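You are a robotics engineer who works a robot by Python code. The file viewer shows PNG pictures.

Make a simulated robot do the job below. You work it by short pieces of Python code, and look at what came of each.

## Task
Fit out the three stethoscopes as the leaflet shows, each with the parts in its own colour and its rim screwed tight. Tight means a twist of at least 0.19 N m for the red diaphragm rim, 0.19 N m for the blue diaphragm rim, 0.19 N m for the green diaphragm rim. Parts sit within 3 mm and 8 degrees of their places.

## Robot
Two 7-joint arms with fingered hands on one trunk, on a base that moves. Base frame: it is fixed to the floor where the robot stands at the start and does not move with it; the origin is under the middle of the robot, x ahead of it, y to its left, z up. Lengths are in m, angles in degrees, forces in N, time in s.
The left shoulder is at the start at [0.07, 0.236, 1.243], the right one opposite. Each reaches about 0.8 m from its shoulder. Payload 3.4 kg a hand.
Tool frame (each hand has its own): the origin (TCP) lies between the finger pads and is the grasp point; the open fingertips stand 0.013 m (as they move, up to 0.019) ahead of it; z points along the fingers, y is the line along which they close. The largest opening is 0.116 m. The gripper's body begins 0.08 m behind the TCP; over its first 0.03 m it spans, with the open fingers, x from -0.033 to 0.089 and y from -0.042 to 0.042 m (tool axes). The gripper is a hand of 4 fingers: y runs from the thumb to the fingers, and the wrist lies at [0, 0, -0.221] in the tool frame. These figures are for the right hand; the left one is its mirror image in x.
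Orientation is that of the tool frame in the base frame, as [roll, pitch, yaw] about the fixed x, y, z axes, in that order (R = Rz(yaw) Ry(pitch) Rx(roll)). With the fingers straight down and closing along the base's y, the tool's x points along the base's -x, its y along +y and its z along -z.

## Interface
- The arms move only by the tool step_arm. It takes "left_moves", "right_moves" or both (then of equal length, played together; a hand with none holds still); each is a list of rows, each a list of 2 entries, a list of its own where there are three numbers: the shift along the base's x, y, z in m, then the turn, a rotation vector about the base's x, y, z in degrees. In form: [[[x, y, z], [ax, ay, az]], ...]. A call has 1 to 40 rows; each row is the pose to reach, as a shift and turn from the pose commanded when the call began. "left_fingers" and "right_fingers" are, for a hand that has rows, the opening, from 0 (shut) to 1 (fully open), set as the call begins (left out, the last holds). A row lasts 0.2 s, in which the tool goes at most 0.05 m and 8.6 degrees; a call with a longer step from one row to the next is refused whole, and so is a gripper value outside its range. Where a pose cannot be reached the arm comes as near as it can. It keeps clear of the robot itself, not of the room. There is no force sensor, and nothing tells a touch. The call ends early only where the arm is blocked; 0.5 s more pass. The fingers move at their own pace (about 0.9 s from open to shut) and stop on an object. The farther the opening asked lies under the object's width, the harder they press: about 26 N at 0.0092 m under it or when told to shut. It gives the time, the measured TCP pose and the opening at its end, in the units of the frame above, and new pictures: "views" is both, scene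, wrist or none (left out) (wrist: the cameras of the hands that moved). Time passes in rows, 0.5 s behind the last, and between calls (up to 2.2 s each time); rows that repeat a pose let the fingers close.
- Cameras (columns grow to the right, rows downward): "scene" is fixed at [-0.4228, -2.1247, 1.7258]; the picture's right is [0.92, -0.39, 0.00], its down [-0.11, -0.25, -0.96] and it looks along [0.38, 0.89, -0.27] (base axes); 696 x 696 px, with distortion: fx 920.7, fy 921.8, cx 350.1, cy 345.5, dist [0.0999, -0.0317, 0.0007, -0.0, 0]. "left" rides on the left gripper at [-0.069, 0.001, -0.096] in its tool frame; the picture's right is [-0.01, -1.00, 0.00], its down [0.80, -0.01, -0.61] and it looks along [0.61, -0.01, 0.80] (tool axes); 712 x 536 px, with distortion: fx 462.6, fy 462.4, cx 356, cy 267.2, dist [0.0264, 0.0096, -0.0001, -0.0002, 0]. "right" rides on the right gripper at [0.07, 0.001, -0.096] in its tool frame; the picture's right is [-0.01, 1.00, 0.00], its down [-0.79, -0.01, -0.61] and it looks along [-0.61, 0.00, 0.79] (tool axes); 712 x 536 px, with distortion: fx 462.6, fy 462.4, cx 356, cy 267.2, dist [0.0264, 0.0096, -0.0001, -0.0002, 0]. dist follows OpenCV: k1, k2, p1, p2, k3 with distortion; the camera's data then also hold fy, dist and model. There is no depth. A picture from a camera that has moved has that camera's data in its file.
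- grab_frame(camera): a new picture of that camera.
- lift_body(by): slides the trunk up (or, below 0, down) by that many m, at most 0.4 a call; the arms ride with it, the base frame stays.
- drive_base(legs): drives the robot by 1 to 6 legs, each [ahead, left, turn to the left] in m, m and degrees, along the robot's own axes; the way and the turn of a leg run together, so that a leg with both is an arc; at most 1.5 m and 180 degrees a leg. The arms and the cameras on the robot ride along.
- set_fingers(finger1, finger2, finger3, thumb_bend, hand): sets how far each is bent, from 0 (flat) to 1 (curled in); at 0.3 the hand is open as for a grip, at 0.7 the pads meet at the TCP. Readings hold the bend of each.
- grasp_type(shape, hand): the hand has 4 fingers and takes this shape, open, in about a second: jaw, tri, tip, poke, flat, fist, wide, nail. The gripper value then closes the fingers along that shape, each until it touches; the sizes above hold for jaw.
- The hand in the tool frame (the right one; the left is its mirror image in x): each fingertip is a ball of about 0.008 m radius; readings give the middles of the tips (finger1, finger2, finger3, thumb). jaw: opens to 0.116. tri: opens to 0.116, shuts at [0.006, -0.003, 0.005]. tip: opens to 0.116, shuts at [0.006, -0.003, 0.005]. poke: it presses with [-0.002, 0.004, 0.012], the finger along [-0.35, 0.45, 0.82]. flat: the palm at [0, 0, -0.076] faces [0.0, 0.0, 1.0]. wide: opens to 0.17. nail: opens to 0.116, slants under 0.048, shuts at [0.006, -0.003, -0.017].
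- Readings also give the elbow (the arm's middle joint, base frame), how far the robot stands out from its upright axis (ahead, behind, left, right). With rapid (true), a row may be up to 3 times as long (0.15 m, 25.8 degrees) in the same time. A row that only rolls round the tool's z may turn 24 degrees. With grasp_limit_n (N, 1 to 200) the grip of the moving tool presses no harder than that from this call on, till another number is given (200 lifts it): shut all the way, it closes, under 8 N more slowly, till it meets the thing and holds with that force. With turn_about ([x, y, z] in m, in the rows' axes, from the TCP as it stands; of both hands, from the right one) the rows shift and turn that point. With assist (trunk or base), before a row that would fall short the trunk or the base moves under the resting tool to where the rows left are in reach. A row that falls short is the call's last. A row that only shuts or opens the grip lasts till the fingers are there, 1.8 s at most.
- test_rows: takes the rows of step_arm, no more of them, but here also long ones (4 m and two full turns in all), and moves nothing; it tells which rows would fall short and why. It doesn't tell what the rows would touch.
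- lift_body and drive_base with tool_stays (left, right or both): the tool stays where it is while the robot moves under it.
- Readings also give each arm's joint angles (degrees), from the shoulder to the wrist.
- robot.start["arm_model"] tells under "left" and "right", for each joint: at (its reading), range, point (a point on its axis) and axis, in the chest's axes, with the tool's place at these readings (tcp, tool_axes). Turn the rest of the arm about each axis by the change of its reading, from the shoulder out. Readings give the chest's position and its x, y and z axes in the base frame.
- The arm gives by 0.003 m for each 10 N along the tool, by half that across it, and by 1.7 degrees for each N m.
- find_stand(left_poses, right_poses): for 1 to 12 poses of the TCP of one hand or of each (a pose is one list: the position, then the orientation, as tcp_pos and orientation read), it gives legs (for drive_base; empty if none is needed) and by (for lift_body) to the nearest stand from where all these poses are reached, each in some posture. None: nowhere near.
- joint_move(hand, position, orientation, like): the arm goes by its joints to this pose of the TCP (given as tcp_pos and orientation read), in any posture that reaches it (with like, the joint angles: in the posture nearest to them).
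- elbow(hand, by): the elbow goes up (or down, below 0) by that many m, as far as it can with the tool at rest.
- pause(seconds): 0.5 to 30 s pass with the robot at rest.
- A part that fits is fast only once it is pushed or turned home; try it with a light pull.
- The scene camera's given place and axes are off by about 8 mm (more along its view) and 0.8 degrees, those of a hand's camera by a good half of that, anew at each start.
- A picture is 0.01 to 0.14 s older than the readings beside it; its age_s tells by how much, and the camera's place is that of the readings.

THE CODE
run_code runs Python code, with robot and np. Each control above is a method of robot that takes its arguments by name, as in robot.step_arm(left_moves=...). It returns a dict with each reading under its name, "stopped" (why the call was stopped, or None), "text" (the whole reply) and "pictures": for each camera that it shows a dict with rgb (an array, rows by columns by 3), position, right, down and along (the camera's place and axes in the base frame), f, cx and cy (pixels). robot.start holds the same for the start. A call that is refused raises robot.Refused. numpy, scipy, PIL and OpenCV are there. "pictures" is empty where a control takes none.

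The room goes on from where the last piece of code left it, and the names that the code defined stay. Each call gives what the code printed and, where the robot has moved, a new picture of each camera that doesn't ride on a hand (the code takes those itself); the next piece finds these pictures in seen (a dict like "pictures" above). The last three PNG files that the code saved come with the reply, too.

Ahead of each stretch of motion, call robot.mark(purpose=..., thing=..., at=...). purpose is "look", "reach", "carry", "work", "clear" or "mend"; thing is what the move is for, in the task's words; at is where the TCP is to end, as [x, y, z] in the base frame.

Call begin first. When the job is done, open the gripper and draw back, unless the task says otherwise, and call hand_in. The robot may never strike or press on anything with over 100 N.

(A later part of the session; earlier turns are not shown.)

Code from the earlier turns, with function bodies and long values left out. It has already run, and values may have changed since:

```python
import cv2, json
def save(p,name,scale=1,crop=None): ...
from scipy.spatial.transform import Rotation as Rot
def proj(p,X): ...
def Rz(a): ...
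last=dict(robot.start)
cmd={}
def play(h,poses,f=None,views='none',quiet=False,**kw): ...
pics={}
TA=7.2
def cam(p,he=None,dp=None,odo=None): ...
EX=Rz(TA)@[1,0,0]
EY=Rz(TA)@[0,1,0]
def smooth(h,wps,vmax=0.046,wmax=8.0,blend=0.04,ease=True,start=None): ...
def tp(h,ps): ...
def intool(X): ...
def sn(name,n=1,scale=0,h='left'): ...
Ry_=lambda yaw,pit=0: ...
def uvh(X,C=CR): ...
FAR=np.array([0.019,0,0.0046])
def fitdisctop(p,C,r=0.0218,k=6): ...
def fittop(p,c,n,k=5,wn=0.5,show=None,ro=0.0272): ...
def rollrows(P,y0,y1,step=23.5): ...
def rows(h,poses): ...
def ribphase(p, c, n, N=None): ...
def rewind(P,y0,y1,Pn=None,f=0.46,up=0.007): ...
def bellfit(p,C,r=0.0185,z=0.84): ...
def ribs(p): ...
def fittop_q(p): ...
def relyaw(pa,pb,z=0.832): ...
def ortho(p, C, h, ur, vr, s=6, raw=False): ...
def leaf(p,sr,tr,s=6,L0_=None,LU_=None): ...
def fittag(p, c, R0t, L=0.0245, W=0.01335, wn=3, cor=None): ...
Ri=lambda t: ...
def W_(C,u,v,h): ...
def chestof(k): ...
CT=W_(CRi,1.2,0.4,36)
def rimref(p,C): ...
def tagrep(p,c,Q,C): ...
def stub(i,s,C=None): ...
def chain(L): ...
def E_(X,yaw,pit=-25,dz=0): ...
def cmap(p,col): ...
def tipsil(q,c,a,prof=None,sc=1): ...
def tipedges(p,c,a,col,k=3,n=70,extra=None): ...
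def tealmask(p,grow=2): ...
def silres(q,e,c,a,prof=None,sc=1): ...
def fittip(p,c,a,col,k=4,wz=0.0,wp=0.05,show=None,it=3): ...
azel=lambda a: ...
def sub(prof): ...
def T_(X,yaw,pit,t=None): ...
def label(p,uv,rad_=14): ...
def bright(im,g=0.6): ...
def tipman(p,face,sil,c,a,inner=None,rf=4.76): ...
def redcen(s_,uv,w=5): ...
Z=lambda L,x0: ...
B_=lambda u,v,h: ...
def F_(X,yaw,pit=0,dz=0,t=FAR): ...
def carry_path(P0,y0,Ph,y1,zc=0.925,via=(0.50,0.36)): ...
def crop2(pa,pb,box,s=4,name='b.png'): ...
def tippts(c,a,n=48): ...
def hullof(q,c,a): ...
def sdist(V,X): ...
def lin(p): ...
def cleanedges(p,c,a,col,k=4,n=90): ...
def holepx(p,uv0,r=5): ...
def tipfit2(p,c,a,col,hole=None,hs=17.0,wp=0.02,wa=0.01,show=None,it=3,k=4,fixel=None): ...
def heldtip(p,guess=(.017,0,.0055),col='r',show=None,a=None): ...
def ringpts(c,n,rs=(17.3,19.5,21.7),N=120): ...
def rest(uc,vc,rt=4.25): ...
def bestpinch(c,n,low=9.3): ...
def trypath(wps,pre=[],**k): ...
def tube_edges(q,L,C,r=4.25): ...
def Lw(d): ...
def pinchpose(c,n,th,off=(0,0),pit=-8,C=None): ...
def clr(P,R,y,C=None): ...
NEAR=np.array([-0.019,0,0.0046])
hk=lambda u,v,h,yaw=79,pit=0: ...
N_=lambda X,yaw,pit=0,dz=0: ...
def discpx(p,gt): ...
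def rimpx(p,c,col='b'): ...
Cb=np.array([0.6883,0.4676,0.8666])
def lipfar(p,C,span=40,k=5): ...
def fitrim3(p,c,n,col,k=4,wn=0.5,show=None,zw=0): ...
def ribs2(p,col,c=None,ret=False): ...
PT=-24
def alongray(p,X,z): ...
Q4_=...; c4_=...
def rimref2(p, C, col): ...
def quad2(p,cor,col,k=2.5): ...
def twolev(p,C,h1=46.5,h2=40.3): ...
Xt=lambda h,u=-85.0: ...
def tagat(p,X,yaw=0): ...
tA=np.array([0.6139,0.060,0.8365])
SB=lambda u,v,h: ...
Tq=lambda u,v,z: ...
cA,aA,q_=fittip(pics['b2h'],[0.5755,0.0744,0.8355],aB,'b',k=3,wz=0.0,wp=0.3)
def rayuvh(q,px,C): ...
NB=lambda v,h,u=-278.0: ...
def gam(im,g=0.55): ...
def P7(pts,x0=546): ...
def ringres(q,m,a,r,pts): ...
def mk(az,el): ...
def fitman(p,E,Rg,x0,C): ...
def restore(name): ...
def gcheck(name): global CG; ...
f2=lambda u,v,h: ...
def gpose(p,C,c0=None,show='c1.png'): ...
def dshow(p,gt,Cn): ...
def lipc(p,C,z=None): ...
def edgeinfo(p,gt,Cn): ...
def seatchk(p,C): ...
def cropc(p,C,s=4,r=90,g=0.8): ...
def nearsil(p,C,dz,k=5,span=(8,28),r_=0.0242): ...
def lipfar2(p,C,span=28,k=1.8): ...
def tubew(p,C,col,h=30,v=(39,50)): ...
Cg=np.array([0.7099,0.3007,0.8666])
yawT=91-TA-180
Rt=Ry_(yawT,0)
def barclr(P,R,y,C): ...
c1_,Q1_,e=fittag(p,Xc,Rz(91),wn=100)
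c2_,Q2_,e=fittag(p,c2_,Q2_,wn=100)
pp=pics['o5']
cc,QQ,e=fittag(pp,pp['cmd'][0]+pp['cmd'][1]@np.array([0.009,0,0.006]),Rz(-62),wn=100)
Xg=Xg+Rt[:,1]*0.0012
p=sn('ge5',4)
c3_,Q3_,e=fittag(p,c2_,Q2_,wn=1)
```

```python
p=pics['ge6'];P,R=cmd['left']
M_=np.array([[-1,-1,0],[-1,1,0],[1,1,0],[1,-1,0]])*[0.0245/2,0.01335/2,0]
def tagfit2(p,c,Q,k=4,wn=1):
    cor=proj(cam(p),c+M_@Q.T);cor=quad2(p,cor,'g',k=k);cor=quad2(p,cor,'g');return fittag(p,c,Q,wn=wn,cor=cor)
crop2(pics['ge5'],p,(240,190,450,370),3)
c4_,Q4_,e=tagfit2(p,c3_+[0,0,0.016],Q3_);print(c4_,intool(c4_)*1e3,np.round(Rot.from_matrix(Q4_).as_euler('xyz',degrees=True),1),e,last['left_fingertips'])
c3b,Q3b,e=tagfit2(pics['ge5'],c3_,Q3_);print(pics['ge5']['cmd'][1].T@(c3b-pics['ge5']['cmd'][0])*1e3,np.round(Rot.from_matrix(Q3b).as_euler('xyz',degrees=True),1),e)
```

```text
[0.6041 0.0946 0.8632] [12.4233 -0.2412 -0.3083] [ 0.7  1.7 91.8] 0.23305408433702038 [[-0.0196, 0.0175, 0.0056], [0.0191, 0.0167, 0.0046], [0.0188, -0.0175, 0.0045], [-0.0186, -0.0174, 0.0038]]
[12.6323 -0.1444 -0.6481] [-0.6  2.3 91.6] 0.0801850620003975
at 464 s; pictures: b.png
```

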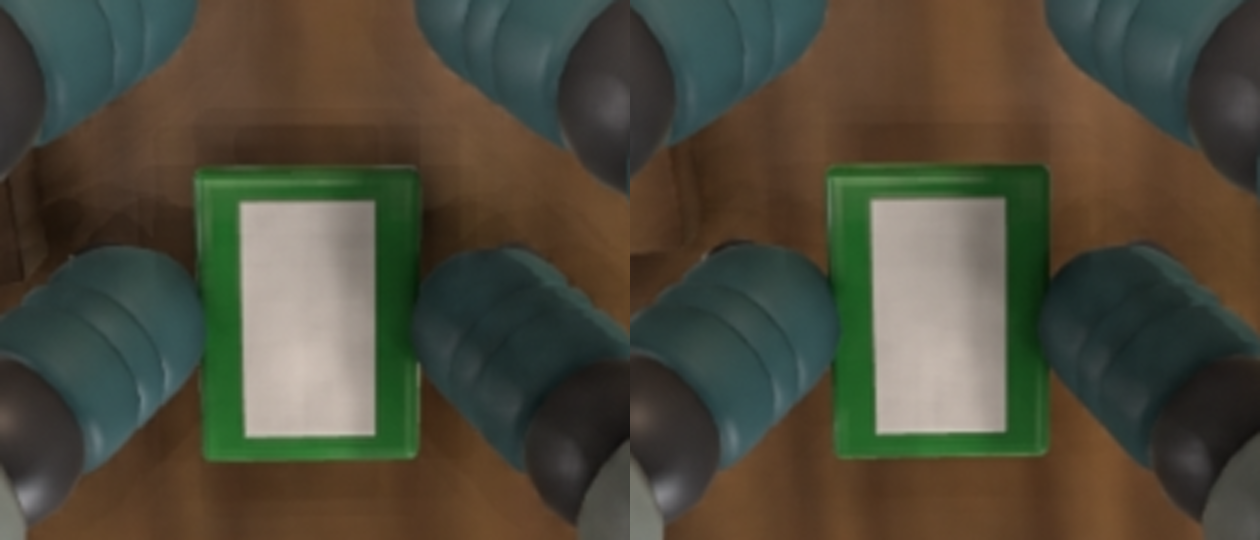

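```python
for k_,C_,col in (('t9',CT,'r'),('t10',CT,'r'),('t11',CT,'r'),('t13',CT,'r'),('t14',CT,'r'),('t15',CT,'r'),('o8',Cb,'b'),('o9',Cb,'b'),('o10',Cb,'b'),('o11',Cb,'b'),('o13',Cb,'b'),('o14',Cb,'b')):
    pp=pics[k_];P_,R_=pp['cmd']
    try:
        seed=W_(C_,-84,0,48 if k_!='o8' else 60);cc,QQ,e=fittag(pp,seed,Rz(TA),wn=1);o=rimref2(pp,C_,col)
        print(k_,'FAR',uvh(P_+R_@FAR,C_),'tag',uvh(cc,C_),'rpy',np.round(Rot.from_matrix(QQ).as_euler('xyz',degrees=True),1),round(e,2),'frame',uvh(o[0],C_),o[1:])
    except Exception as ex: print(k_,'FAR',uvh(P_+R_@FAR,C_),'fail')
save(np.hstack([pics[k_]['rgb'][130:420,250:440] for k_ in('o8','o10','o11','o13')]),'a.png',1.8)
lt=np.array([0.0156,-0.0001,0.0034]);Qt=R.T@Q3_
RPl=Ry_(-0.5,PT)
Xl=W_(Cg,-83.8,0,61);Pp=Xl-RPl@lt
ps=smooth('left',[(np.r_[P[:2]+[0,0.025],0.912],Ry_(yawT+12,PT)),(np.r_[Pp[:2]-[0,0.025],0.915],Ry_(-8,PT)),(Pp,RPl)],vmax=0.048,wmax=8.4,blend=0.03)
t=tp('left',ps);print(len(ps),t)
```

```text
t9 FAR [-84.3  -0.4  41.3] tag [-82.2  -0.3  46.6] rpy [0.6 0.8 7.2] 0.01 frame [-0.9  0.4 34.9] (0.018, 51)
t10 FAR [-84.3  -0.4  37.3] tag [-83.8  -0.9  49.9] rpy [ 0.9 -0.9  6.6] 0.03 frame [-0.4 -0.6 36.2] (0.023, 48)
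t11 FAR [-84.3  -0.4  58.3] fail
t13 FAR [-85.1  -0.4  58.1] tag [-83.6  -1.   48.6] rpy [0.1 0.6 7. ] 0.05 frame [-0.7 -0.7 36.3] (0.017, 56)
t14 FAR [-84.2  -0.9  44.4] tag [-83.7  -1.2  49.6] rpy [0.6 0.7 7.2] 0.2 frame [-0.7 -0.9 37.6] (0.019, 51)
t15 FAR [-84.2  -0.9  51.4] tag [-84.4  -0.6  49. ] rpy [0.2 1.1 7.1] 0.06 frame [-1.2 -0.3 37.3] (0.022, 56)
o8 FAR [-92.6   0.   57.7] tag [-80.4  -0.2  68.1] rpy [-19.5  12.4   7.2] 0.46 frame [-2.2 -0.2 37.3] (0.014, 48)
o9 FAR [-94.8   0.1  43.5] tag [-82.6  -0.5  55.6] rpy [-19.2  13.4   7.3] 0.49 frame [-0.8 -1.2 35. ] (0.014, 31)
o10 FAR [-92.3  -0.4  45.2] tag [-81.3  -0.9  55.9] rpy [-18.2  12.2   7.2] 0.35 frame [-0.3 -1.7 36.3] (0.009, 37)
o11 FAR [-85.   -0.6  60. ] tag [-84.6   0.4  48.4] rpy [-7.8  0.1  6.6] 0.01 frame [-1.1 -1.5 36.7] (0.017, 63)
o13 FAR [-84.5  -0.6  44. ] tag [-83.8  -0.8  48.6] rpy [-0.1  0.1  6.7] 0.18 frame [-1.  -1.2 35.9] (0.019, 54)
o14 FAR [-84.5  -0.6  52. ] fail
13 every row is in reach
at 464 s; pictures: scene, a.png
```

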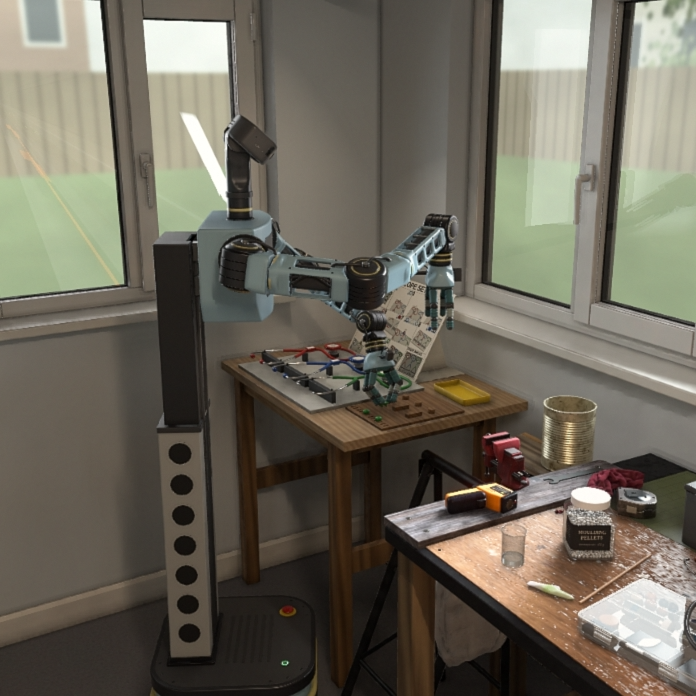

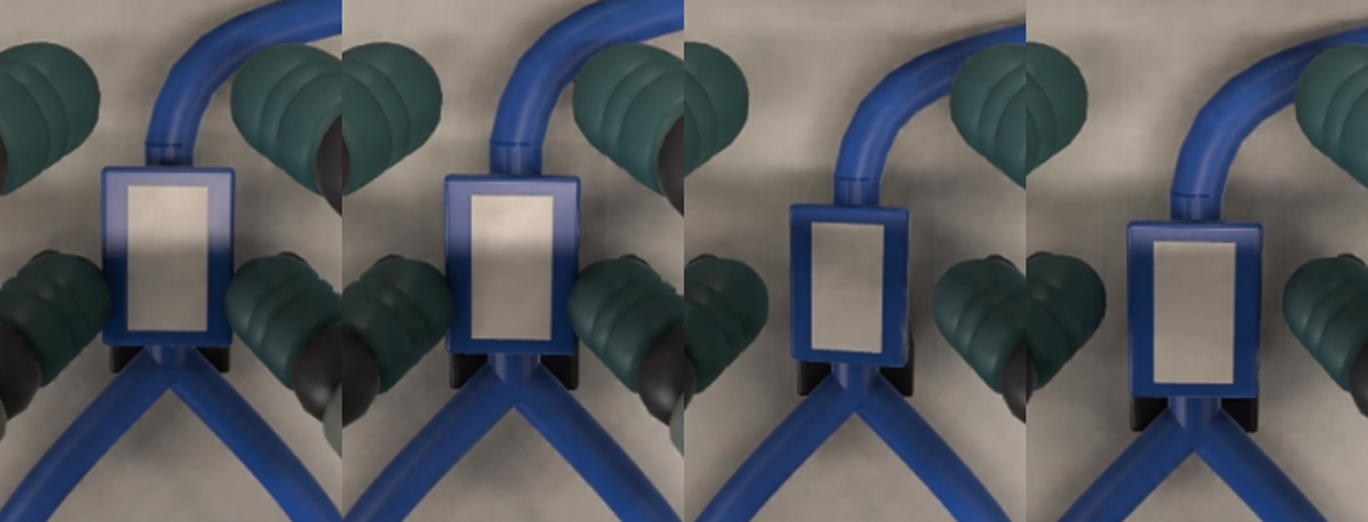

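```python
Xl=W_(Cg,-83.8,-0.5,63);Pp=Xl-RPl@lt
ps=smooth('left',[(np.r_[P[:2]+[0,0.025],0.912],Ry_(yawT+12,PT)),(np.r_[Pp[:2]-[0,0.02],0.918],Ry_(-8,PT)),(Pp,RPl)],vmax=0.048,wmax=8.4,blend=0.03)
t=tp('left',ps);print(len(ps),t)
if t.startswith('every'):
    r=play('left',ps)
    p=sn('ge7',4,1.5);P,R=cmd['left']
    try:
        c5_,Q5_,e=fittag(p,P+R@lt,R@Qt,wn=1);print(intool(c5_)*1e3,np.round(Rot.from_matrix(Q5_).as_euler('xyz',degrees=True),1),e,uvh(c5_,Cg))
    except Exception as ex: print('fail')
    o=rimref2(p,Cg,'g');print(uvh(o[0],Cg),o[1:])
    save(np.hstack([ortho(pics['o13'],Cb,40.8,(-125,-50),(-25,25),10),ortho(p,Cg,40.8,(-125,-50),(-25,25),10)]),'c1.png')
```

```text
13 every row is in reach
left t=467.5 pos [0.6369 0.2911 0.9035] rpy [-180.0, 24.2, -173.4] err mm [-2.7 -0.2  0.4] deg [ 0.02 -0.2  -0.1 ] w 0.0183 q [12.7, 81.9, -55.6, 119.8, -150.8, 54.2, -2.8] elb [0.4115, 0.4997, 1.2776] stopped None
[15.8571 -0.2304  3.0004] [   1.7   -0.3 -173.2] 0.20737290814044448 [-84.2  -0.6  63.3]
[-1.  -0.4 36.4] (0.021, 60)
at 467 s; pictures: scene, ge7.png, c1.png
```

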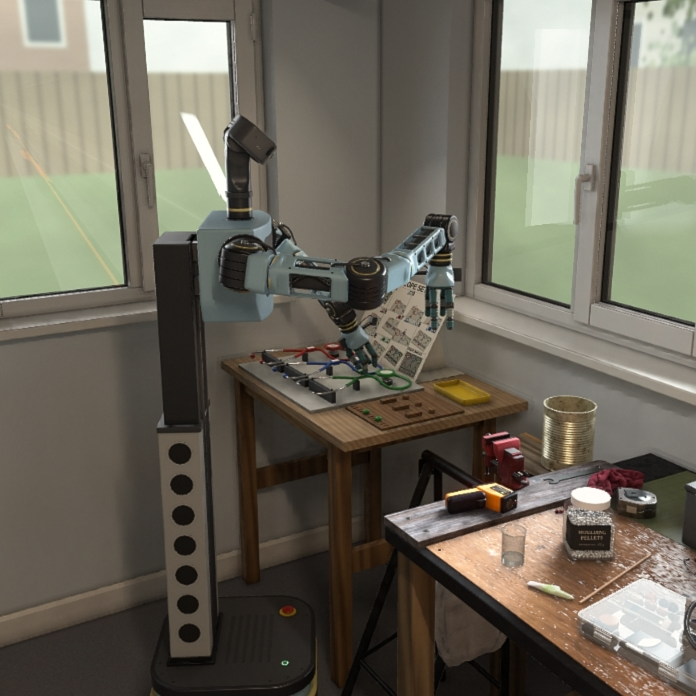

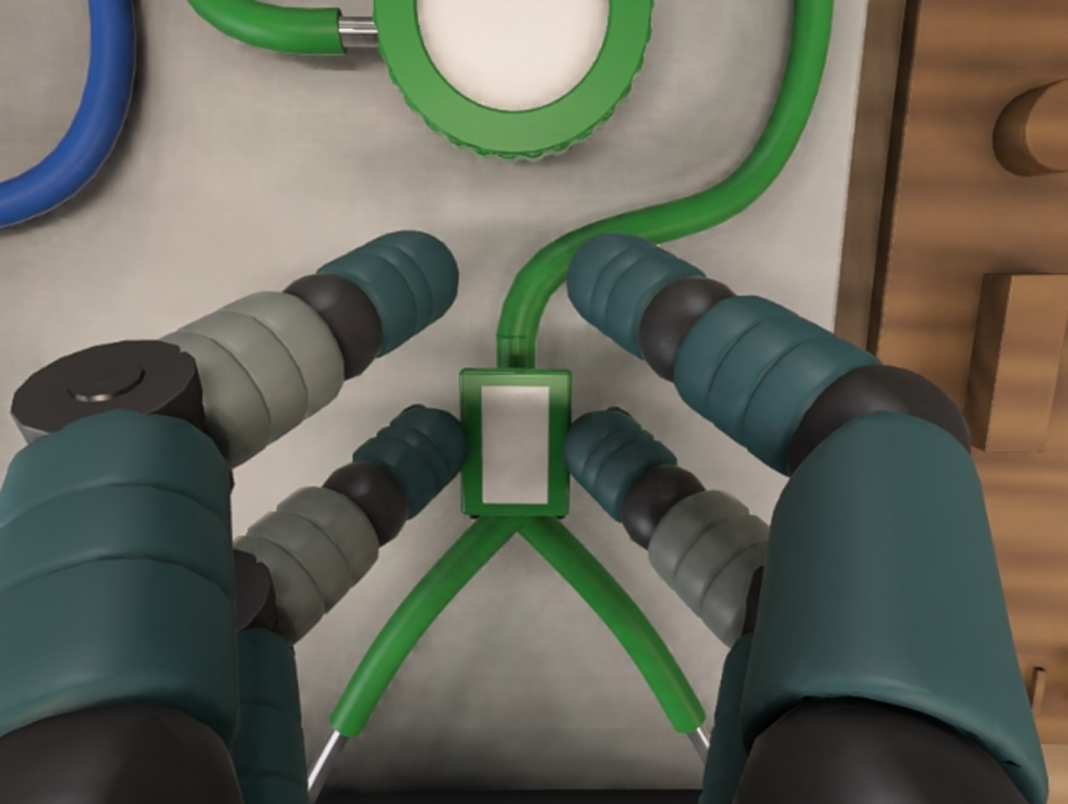

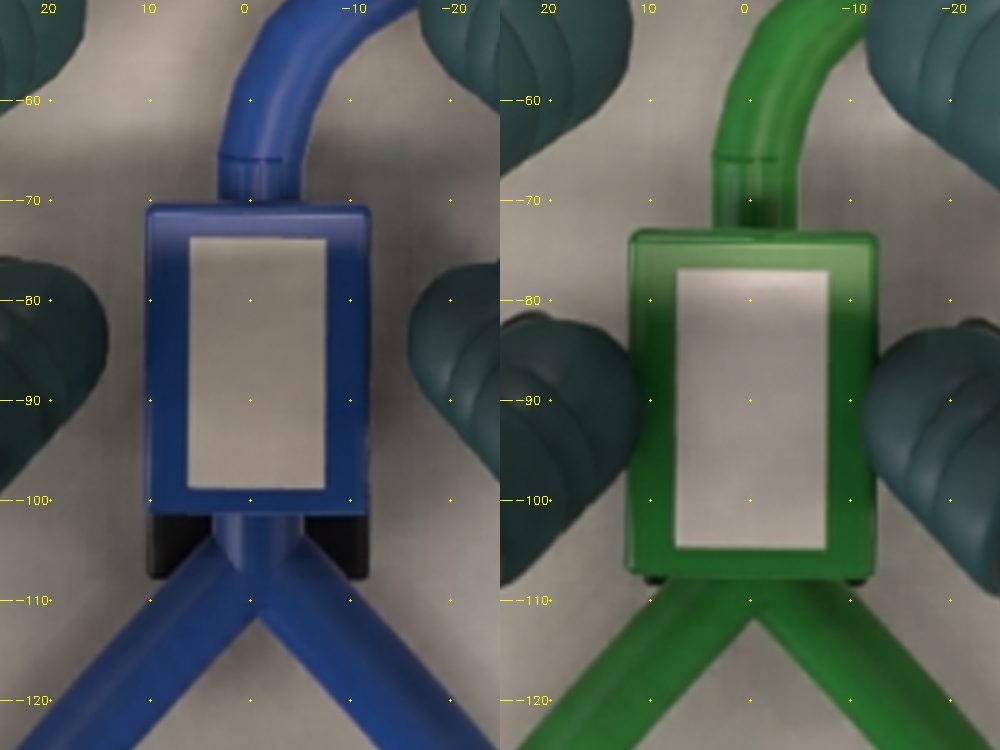

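```python
lt=intool(c5_)
Lg=lambda h,u=-83.7,v=-0.4:(W_(Cg,u,v,h)-RPl@lt,RPl)
r=play('left',[Lg(58),Lg(53),Lg(49.5),Lg(47.6)])
p=sn('ge8',4);P,R=cmd['left']
def tagg(p,X):
    P_,R_=p['cmd']
    try: c_,Q_,e=fittag(p,X,Rz(TA),wn=1)
    except Exception as ex: print('fail');return None
    o=rimref2(p,Cg,'g')
    print('rpy',np.round(Rot.from_matrix(Q_).as_euler('xyz',degrees=True),1),round(e,2),'tag',uvh(c_,Cg),'frame',uvh(o[0],Cg),'in tool',(R_.T@(c_-P_)*1e3).round(1));return c_,Q_
tagg(p,P+R@lt)
save(np.hstack([ortho(pics['o13'],Cb,40.8,(-125,-50),(-25,25),10),ortho(p,Cg,40.8,(-125,-50),(-25,25),10)]),'c1.png')
```

```text
left t=468.6 pos [0.6381 0.2918 0.8867] rpy [179.9, 24.2, -173.5] err mm [-2.   0.2 -0.7] deg [ 0.11 -0.19 -0.16] w 0.0183 q [12.0, 79.4, -56.2, 117.2, -152.7, 53.4, -2.8] elb [0.4178, 0.4965, 1.265] stopped None
rpy [0.5 0.2 7.3] 0.06 tag [-83.8  -0.2  47.4] frame [-0.7 -0.5 35.8] in tool [16.  -0.1  3.1]
at 469 s; pictures: scene, c1.png
```

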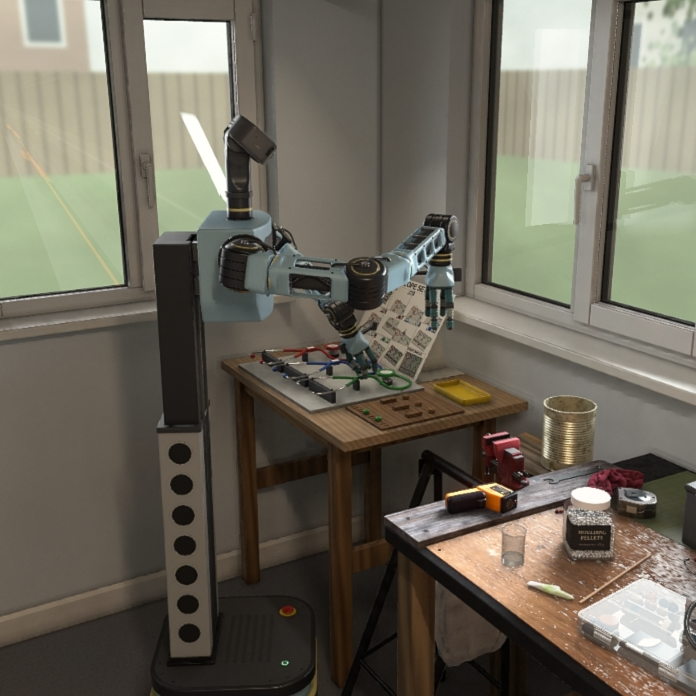

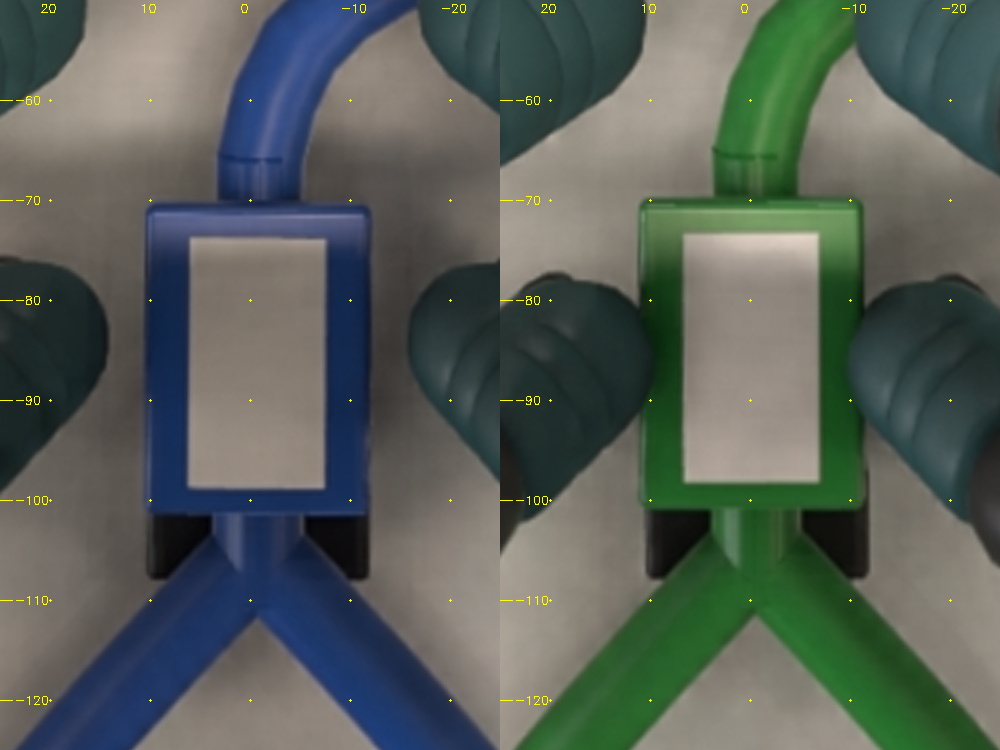

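```python
Xt=lambda h,u=-85.0:W_(Cg,u,-0.4,h)
robot.mark(purpose='work',thing='green name tag',at=F_(Xt(50),0,PT)[0].round(4).tolist())
r=play('left',[cmd['left'],F_(Xt(53,-86),0,PT),F_(Xt(60),0,PT)],0.24)
p=sn('ge9',4);o=tagg(p,Xt(48))
if o is None or (abs(uvh(o[0],Cg)[0]+83.8)<2.5 and abs(uvh(o[0],Cg)[1])<2.5):
    r=play('left',[F_(Xt(h),0,PT) for h in (59.5,55,51.5,49.3)],0.02,grasp_limit_n=12)
    p=sn('ge10',4);o=rimref2(p,Cg,'g');print(uvh(o[0],Cg),o[1:],last['left_fingertips'])
    pp=pics['o12'];print('blue err',(pp['tcp'][0]-pp['cmd'][0])*1e3)
crop2(pics['ge9'],p,(240,150,450,380),3)
```

```text
left t=470.1 pos [0.6376 0.2924 0.902 ] rpy [-179.9, 24.1, -172.9] err mm [-3.4  0.8 -0.5] deg [-0.08 -0.11 -0.14] w 0.0283 q [12.6, 81.5, -55.4, 119.6, -150.7, 54.6, -2.6] elb [0.4112, 0.4985, 1.2723] stopped None
rpy [-6.3 -0.2  7.7] 0.09 tag [-83.6   0.4  48.3] frame [ 0.1 -0.4 36.8] in tool [22.5  0.8 15.8]
left t=472.4 pos [0.6367 0.2936 0.8978] rpy [179.9, 24.1, -173.1] err mm [-4.3  2.   6. ] deg [ 0.1  -0.09 -0.26] w 0.0026 q [12.5, 80.5, -55.5, 118.2, -150.8, 54.4, -3.4] elb [0.4161, 0.4986, 1.2674] stopped None
[-0.7 -1.2 30.6] (0.021, 60) [[-0.0195, 0.0089, 0.0056], [0.0191, 0.0075, 0.0041], [0.0197, -0.0083, 0.004], [-0.0189, -0.0095, 0.0055]]
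blue err [-2.5097  1.5076  6.4697]
at 472 s; pictures: scene, b.png
```

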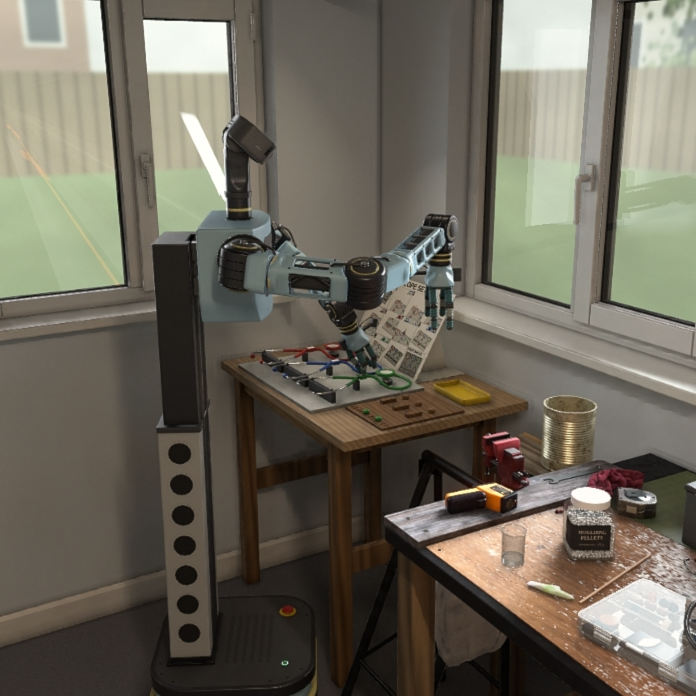

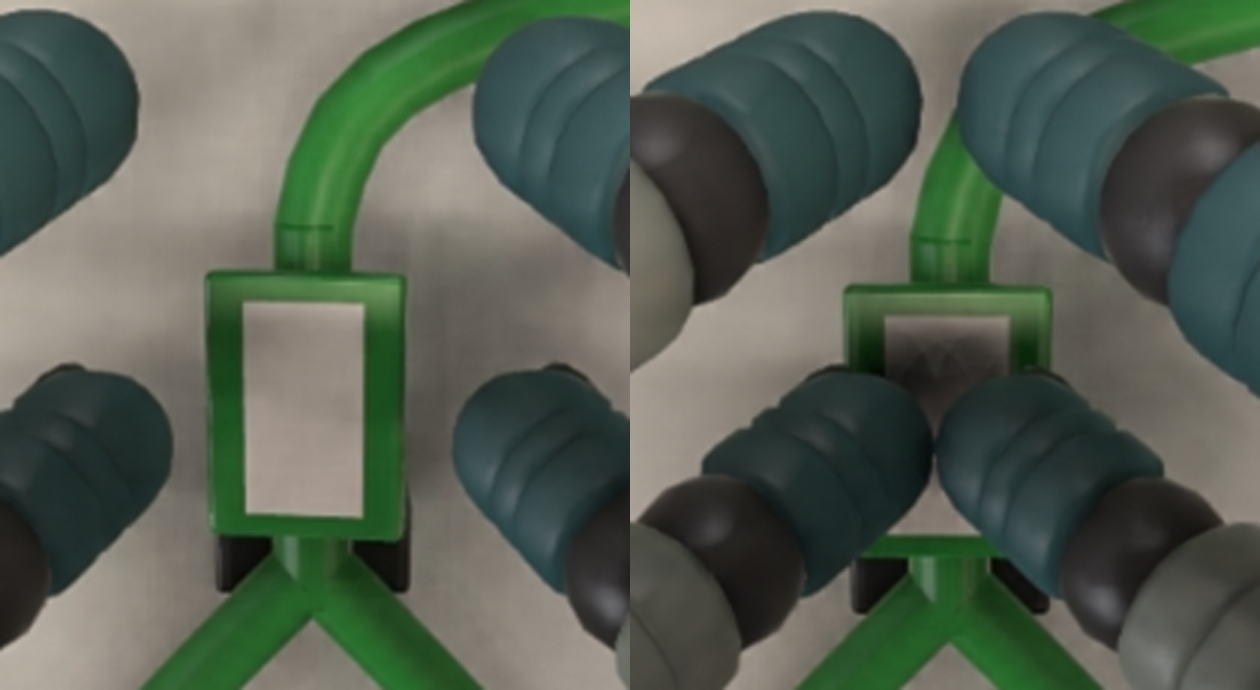

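```python
r=play('left',[F_(Xt(h),0,PT) for h in (55,58)],quiet=True)
r=play('left',[F_(Xt(h,-84.5),0,PT) for h in (57.5,50,44.5)],0.25)
p=sn('ge11',4);tagg(p,Xt(48))
r=play('left',[cmd['left']],0.155,grasp_limit_n=3)
r=play('left',[F_(Xt(h,-84.5),0,PT) for h in (47.5,52)])
p=sn('ge12',4);tagg(p,Xt(48));print(last['left_fingertips'])
save(np.hstack([ortho(pics[k_],Cg,40.8,(-125,-50),(-25,25),10) for k_ in ('ge11','ge12')]),'c1.png')
```

```text
left t=475.0 pos [0.6385 0.2922 0.8855] rpy [-179.9, 24.1, -173.0] err mm [-3.   0.5 -1.5] deg [-0.08 -0.11 -0.24] w 0.0272 q [11.9, 79.2, -55.9, 116.8, -152.5, 53.6, -2.7] elb [0.4143, 0.4943, 1.2618] stopped None
rpy [-1.1  0.7  7.1] 0.02 tag [-83.6  -1.1  47.6] frame [-0.4 -1.1 36.3] in tool [17.  -0.7  2.1]
left t=480.2 pos [0.6385 0.292  0.8851] rpy [-179.9, 24.1, -172.9] err mm [-3.   0.3 -1.9] deg [-0.08 -0.11 -0.14] w 0.0227 q [11.8, 79.1, -55.9, 116.8, -152.5, 53.6, -2.7] elb [0.4122, 0.4937, 1.262] stopped None
left t=481.3 pos [0.6385 0.2928 0.8946] rpy [-179.9, 24.1, -172.9] err mm [-3.   1.1  0.1] deg [-0.08 -0.11 -0.14] w 0.0198 q [12.1, 80.3, -55.5, 118.1, -151.5, 54.0, -2.8] elb [0.4128, 0.4965, 1.2685] stopped None
rpy [1.8 2.1 6.9] 0.07 tag [-83.7  -0.9  47.3] frame [-0.3 -1.  36.6] in tool [20.2 -0.5  9.2]
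[[-0.0186, 0.0155, 0.0022], [0.0188, 0.0145, 0.0034], [0.0189, -0.0141, 0.0034], [-0.0195, -0.0163, 0.0029]]
at 481 s; pictures: scene, c1.png
```

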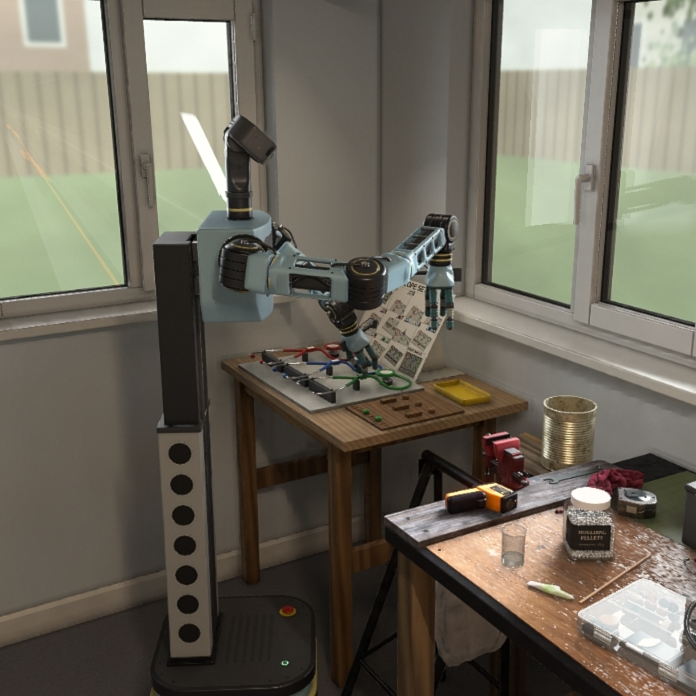

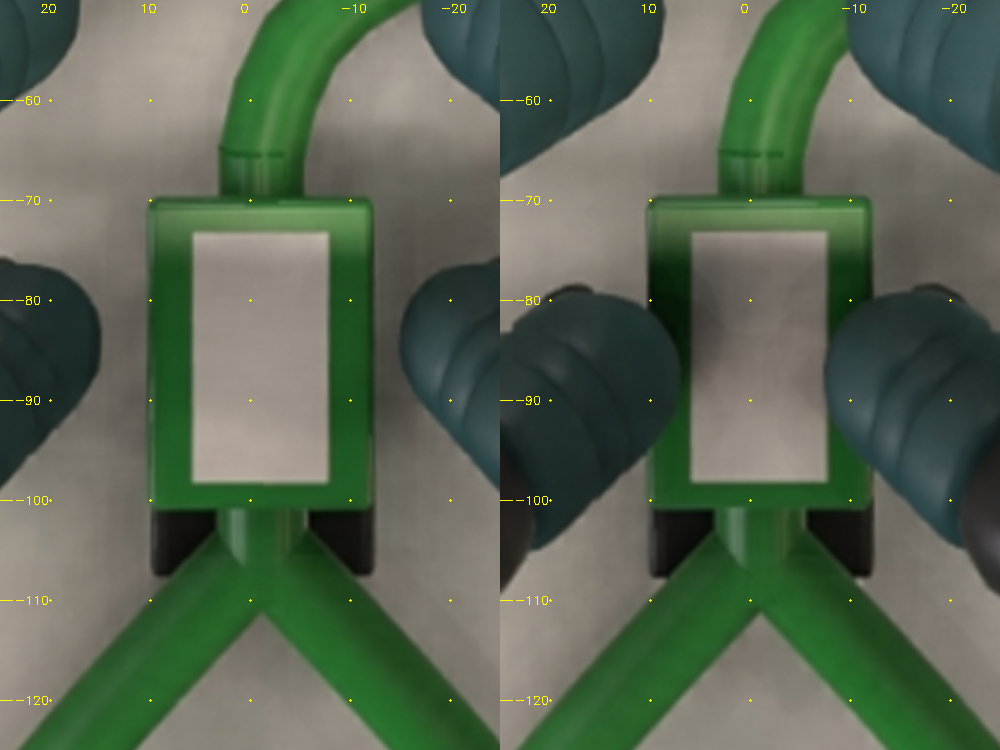

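```python
for k_ in ('p1','p2','p3'):
    pp=pics[k_];P_,R_=pp['cmd'];c,a,qq=fittip(pp,alongray(pp,tA,0.8355),aA,'b',k=6,wp=0.3);print(k_,'FAR z',round((P_+R_@FAR)[2],4),'err',((pp['tcp'][0]-P_)*1e3).round(1),c,azel(a),qq)
res={}
for nm,c0 in (('T1',(0.549,0.094,0.8355)),('T2',(0.558,0.029,0.8355))):
    for k_ in ('ge1','ge3','ga1','ga2','b2h','b2m','p2'):
        try:
            pp=pics[k_];c,a,qq=fittip(pp,np.array(c0),EX,'g',k=7,wp=0.5);print(nm,k_,c,alongray(pp,c,0.8355),azel(a),qq)
        except Exception as ex: print(nm,k_,'fail')
save(ortho(pics['ge1'],np.array([0.553,0.06,0.832]),36,(-30,30),(-70,70),8),'a.png')
```

```text
p1 FAR z 0.8535 err [-3.   0.6  0.1] [0.613  0.0584 0.8371] [ 87.2 -28. ] [ 0.44 70.  ]
p2 FAR z 0.8385 err [-2.5  1.9 -0.7] [0.6121 0.0575 0.837 ] [ 87.  -29.5] [ 0.45 70.  ]
p3 FAR z 0.837 err [-3.  -0.8  0.4] [0.612  0.0583 0.8377] [ 87.1 -32. ] [ 0.27 47.  ]
T1 ge1 [0.5362 0.1068 0.7788] [0.5543 0.094  0.8355] [-14.7   0.2] [ 0.65 40.  ]
T1 ge3 [0.5578 0.0863 0.8547] [0.551  0.0908 0.8355] [3. 0.] [ 0.13 15.  ]
T1 ga1 [0.5521 0.0945 0.8347] [0.5533 0.0945 0.8355] [-2.8 -0.1] [ 0.12 70.  ]
T1 ga2 [0.5518 0.094  0.8354] [0.552  0.094  0.8355] [-2.5 -0.6] [ 0.1 70. ]
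T1 b2h [0.55   0.0932 0.8328] [0.5514 0.0952 0.8355] [-14.2 -17.6] [ 0.42 59.  ]
T1 b2m [0.5516 0.0955 0.8371] [0.5506 0.094  0.8355] [ 1.1 -0.4] [ 0.4 70. ]
T1 p2 [0.5519 0.0924 0.8384] [0.5506 0.0925 0.8355] [-1.1 -0.1] [ 0.37 70.  ]
T2 ge1 [0.561  0.0279 0.8374] [0.5605 0.0275 0.8355] [ 0.4 -0.1] [ 0.15 70.  ]
T2 ge3 [0.5597 0.0284 0.8363] [0.5595 0.0283 0.8355] [0.5 0.4] [ 0.18 70.  ]
T2 ga1 [0.5597 0.0296 0.8348] [0.5608 0.03   0.8355] [ 0.1 -2.7] [ 0.18 70.  ]
T2 ga2 [0.5598 0.0291 0.8357] [0.5595 0.029  0.8355] [ 0.5 -0.9] [ 0.18 70.  ]
T2 b2h [0.5578 0.029  0.8334] [0.5587 0.032  0.8355] [2.3 0.4] [ 0.23 43.  ]
T2 b2m [0.5577 0.0282 0.8351] [0.558  0.0289 0.8355] [6.8 0.6] [ 0.24 70.  ]
T2 p2 [0.5577 0.0302 0.8351] [0.5579 0.0303 0.8355] [ 0. -0.] [0. 2.]
at 481 s; pictures: a.png
```

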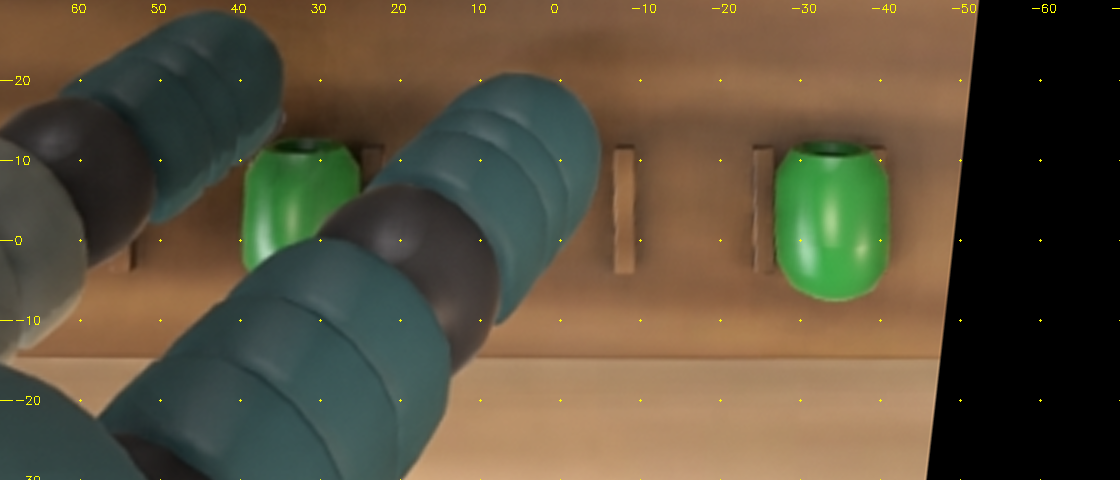

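```python
T1=np.array([0.5515,0.094,0.8355]);T2g=np.array([0.5595,0.029,0.8355])
CGs=np.r_[Cg[:2],0.8654];SG=lambda u,v,h:W_(CGs,u,v,h)
P0,R0c=cmd['left']
w=[(P0+[-0.003,-0.008,0.022],Ry_(0,-21)),N_((0.59,0.19,0.915),0,4),N_(T1+[0.003,0.012,0.05],0,26),N_(T1,0,28,0.016)]
ps=smooth('left',w,wmax=8.4,blend=0.025);t=tp('left',ps);print(t,len(ps))
for P_,R_ in ps: print(np.round(P_+R_@FAR,3),np.round(P_+R_@NEAR,3))
c1=[N_(T1,0,28),N_(T1,0,28,0.05),N_((0.48,0.19,0.915),45,28),N_(SG(-275,10,75),88,28),N_(SG(-278,18,54),90,28),N_(SG(-278,43,37),90,28)]
c2=[N_(SG(-278,33,75),90,28),N_((0.49,0.16,0.915),45,28),N_(T2g,0,28,0.05),N_(T2g,0,28),N_(T2g,0,28,0.05),N_((0.49,0.15,0.915),-45,28),N_(SG(-275,-25,75),-88,28),N_(SG(-278,-18,54),-90,28),N_(SG(-278,-43,37),-90,28),N_(SG(-278,-35,110),-90,20)]
print(chain(ps+c1));print(chain(ps+c1+c2))
```

```text
every row is in reach 8
[0.621 0.28  0.903] [0.656 0.284 0.916]
[0.599 0.249 0.909] [0.635 0.254 0.918]
[0.576 0.218 0.913] [0.613 0.222 0.916]
[0.554 0.186 0.917] [0.591 0.191 0.914]
[0.54  0.155 0.912] [0.577 0.159 0.904]
[0.529 0.123 0.906] [0.564 0.128 0.893]
[0.52  0.097 0.889] [0.553 0.101 0.872]
[0.518 0.09  0.869] [0.552 0.094 0.852]
every row is in reach
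every row is in reach
at 481 s; pictures: scene
```

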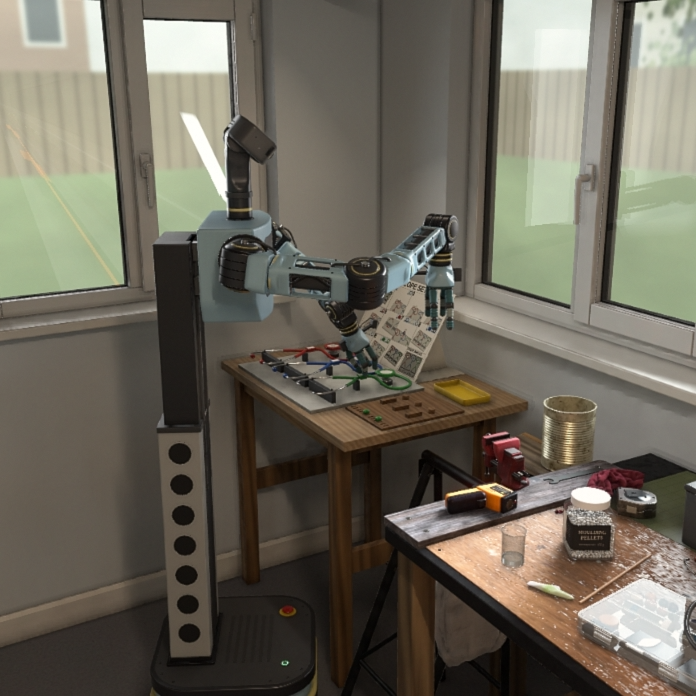

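```python
robot.mark(purpose='reach',thing='first green ear tip',at=N_(T1,0,28)[0].round(4).tolist())
r=play('left',ps,0.16,grasp_limit_n=2)
p=sn('gf1',2,1.3);print(p['tips'])
c,a,qq=fittip(p,T1,EX,'g',k=8,wp=0.3);c,a,qq=fittip(p,c,EX,'g',k=3,wp=0.3,show='a.png');print(c,alongray(p,c,0.8355),azel(a),qq)
```

```text
left t=483.6 pos [0.535  0.0916 0.8645] rpy [180.0, -28.2, -172.7] err mm [-2.  -0.6  0. ] deg [-0.03  0.2   0.1 ] w 0.0195 q [33.0, 37.7, -59.5, 85.0, -105.7, 88.5, -25.5] elb [0.4728, 0.3484, 1.1493] stopped None
[[-0.0183  0.018   0.0054]
 [ 0.0191  0.0176  0.0041]
 [ 0.0191 -0.0176  0.0047]
 [-0.0186 -0.0176  0.0044]]
[0.5516 0.0947 0.834 ] [0.5534 0.0949 0.8355] [-1.2 -7.8] [ 0.24 68.  ]
at 484 s; pictures: scene, gf1.png, a.png
```

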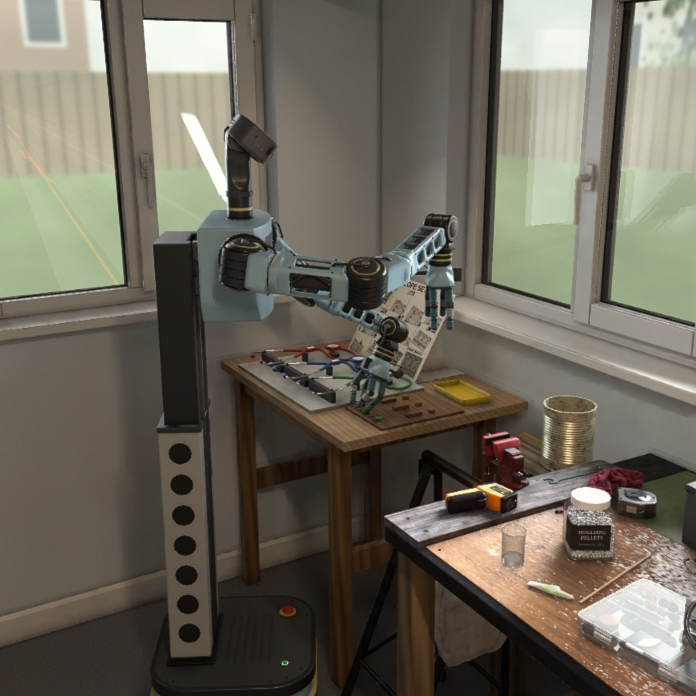

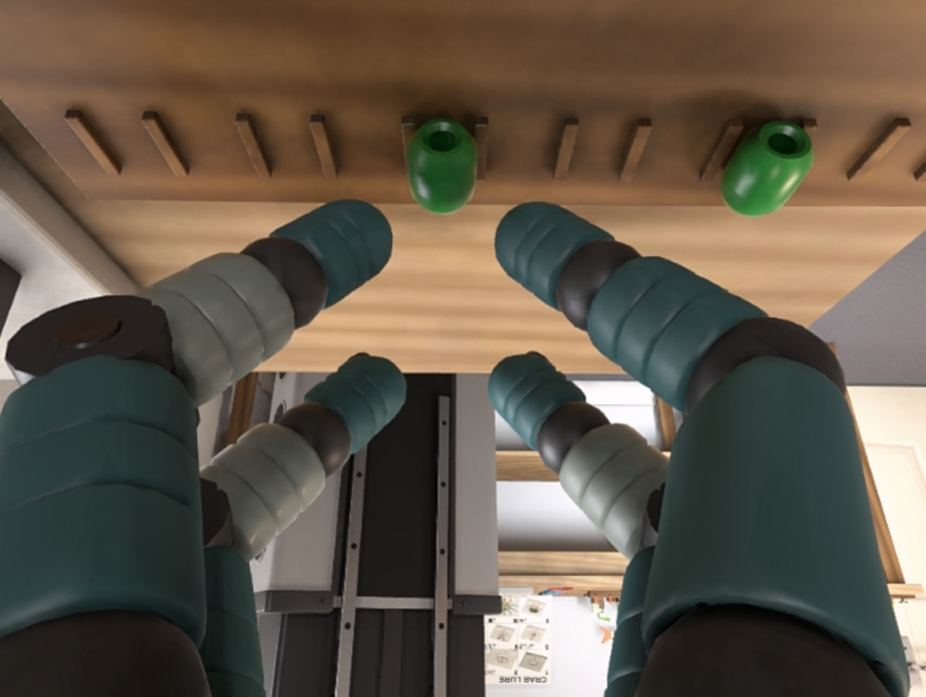

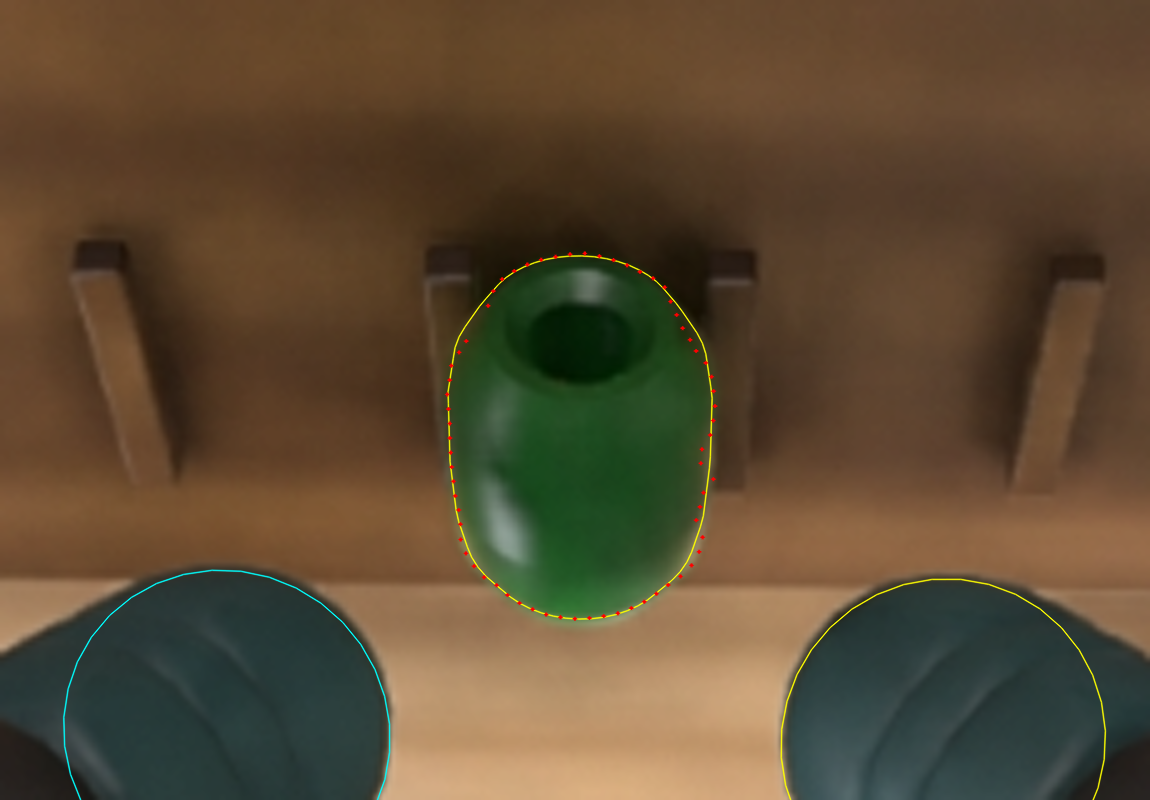

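```python
X1=np.r_[(c+EX*0.0005-EY*0.0004)[:2],0.8354]
r=play('left',[N_(X1,0,28,dz) for dz in (0.008,0.003,0)])
p=sn('gf2',2,0);print(p['tips'])
c,a,qq=fittip(p,c,EX,'g',k=4,wp=0.3,show='a.png');print(c,azel(a),qq,'rel NEAR',uvh(c,X1)-[0,0,36])
```

```text
left t=484.5 pos [0.534  0.093  0.8508] rpy [180.0, -27.9, -172.8] err mm [-3.7  0.5  2.4] deg [ 0.01 -0.1  -0.  ] w 0.0196 q [32.6, 36.7, -60.1, 82.1, -106.4, 87.0, -27.2] elb [0.4706, 0.347, 1.1441] stopped None
[[-0.0195  0.0164  0.0048]
 [ 0.0191  0.0176  0.0041]
 [ 0.0191 -0.0176  0.0047]
 [-0.0186 -0.0176  0.0044]]
[0.5512 0.094  0.8332] [-8.1  8.7] [ 0.47 34.  ] rel NEAR [-1.1 -0.2 -2.2]
at 485 s; pictures: scene, a.png
```

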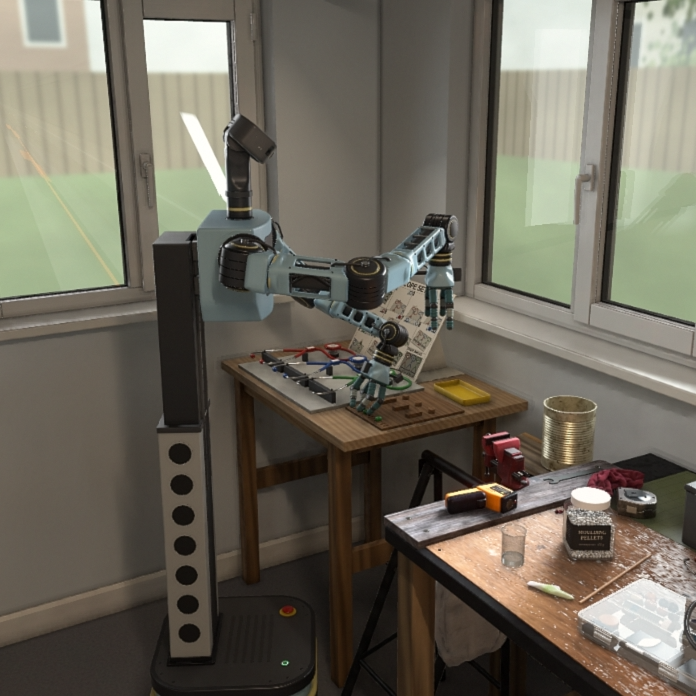

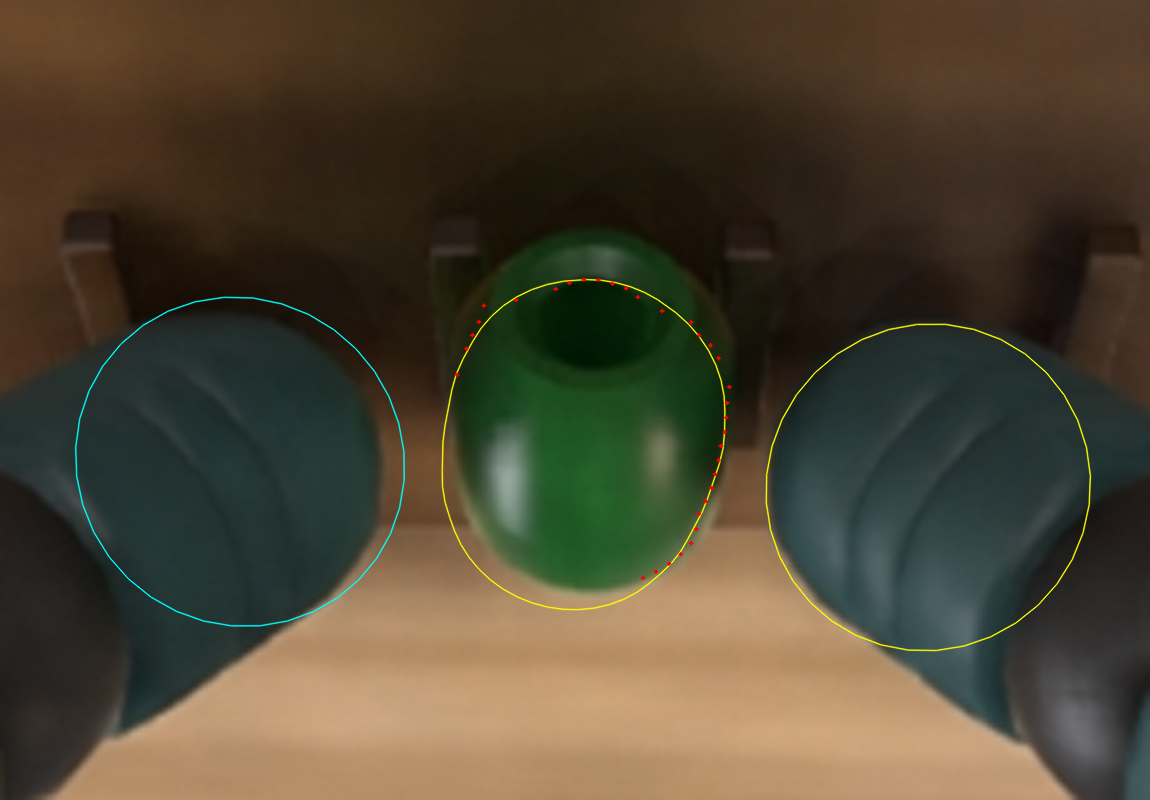

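```python
X1=X1+EX*0.0008-EY*0.0002;X1[2]=0.8364
g=N_(X1,0,28)
play('left',[g,g,g],f=0.09,grasp_limit_n=2)
p=sn('gf3',2,0);print(p['tips'])
robot.mark(purpose='carry',thing='first green ear tip',at=N_(SG(-278,28,43),90,28)[0].round(4).tolist())
play('left',[N_(X1,0,28,dz) for dz in (0.0012,0.0025,0.005,0.010)])
p=sn('gf4',2,0);print(p['tips'])
save(np.hstack([gam(cv2.resize(pics[k]['rgb'][120:240,265:425],None,fx=4,fy=4,interpolation=cv2.INTER_CUBIC),0.7) for k in ['gf3','gf4']]),'b.png')
```

```text
left t=485.3 pos [0.536  0.0931 0.8497] rpy [179.9, -27.9, -172.7] err mm [-2.5  0.7  0.3] deg [ 0.1  -0.09  0.05] w 0.019 q [32.7, 36.5, -60.2, 81.9, -106.5, 87.1, -27.2] elb [0.4697, 0.3446, 1.1455] stopped None
[[-0.0192  0.0166  0.0036]
 [ 0.0186  0.0142  0.0037]
 [ 0.0183 -0.0135  0.004 ]
 [-0.0188 -0.0161  0.0033]]
left t=486.8 pos [0.5348 0.0916 0.8603] rpy [-179.9, -27.9, -172.8] err mm [-3.7 -0.8  0.9] deg [-0.08 -0.11  0.05] w 0.013 q [33.0, 37.5, -59.8, 84.0, -105.9, 87.9, -26.1] elb [0.4733, 0.3488, 1.1461] stopped None
[[-0.0193  0.0116  0.0047]
 [ 0.0192  0.0118  0.003 ]
 [ 0.0186 -0.0117  0.0033]
 [-0.0192 -0.0151  0.0038]]
at 487 s; pictures: scene, b.png
```

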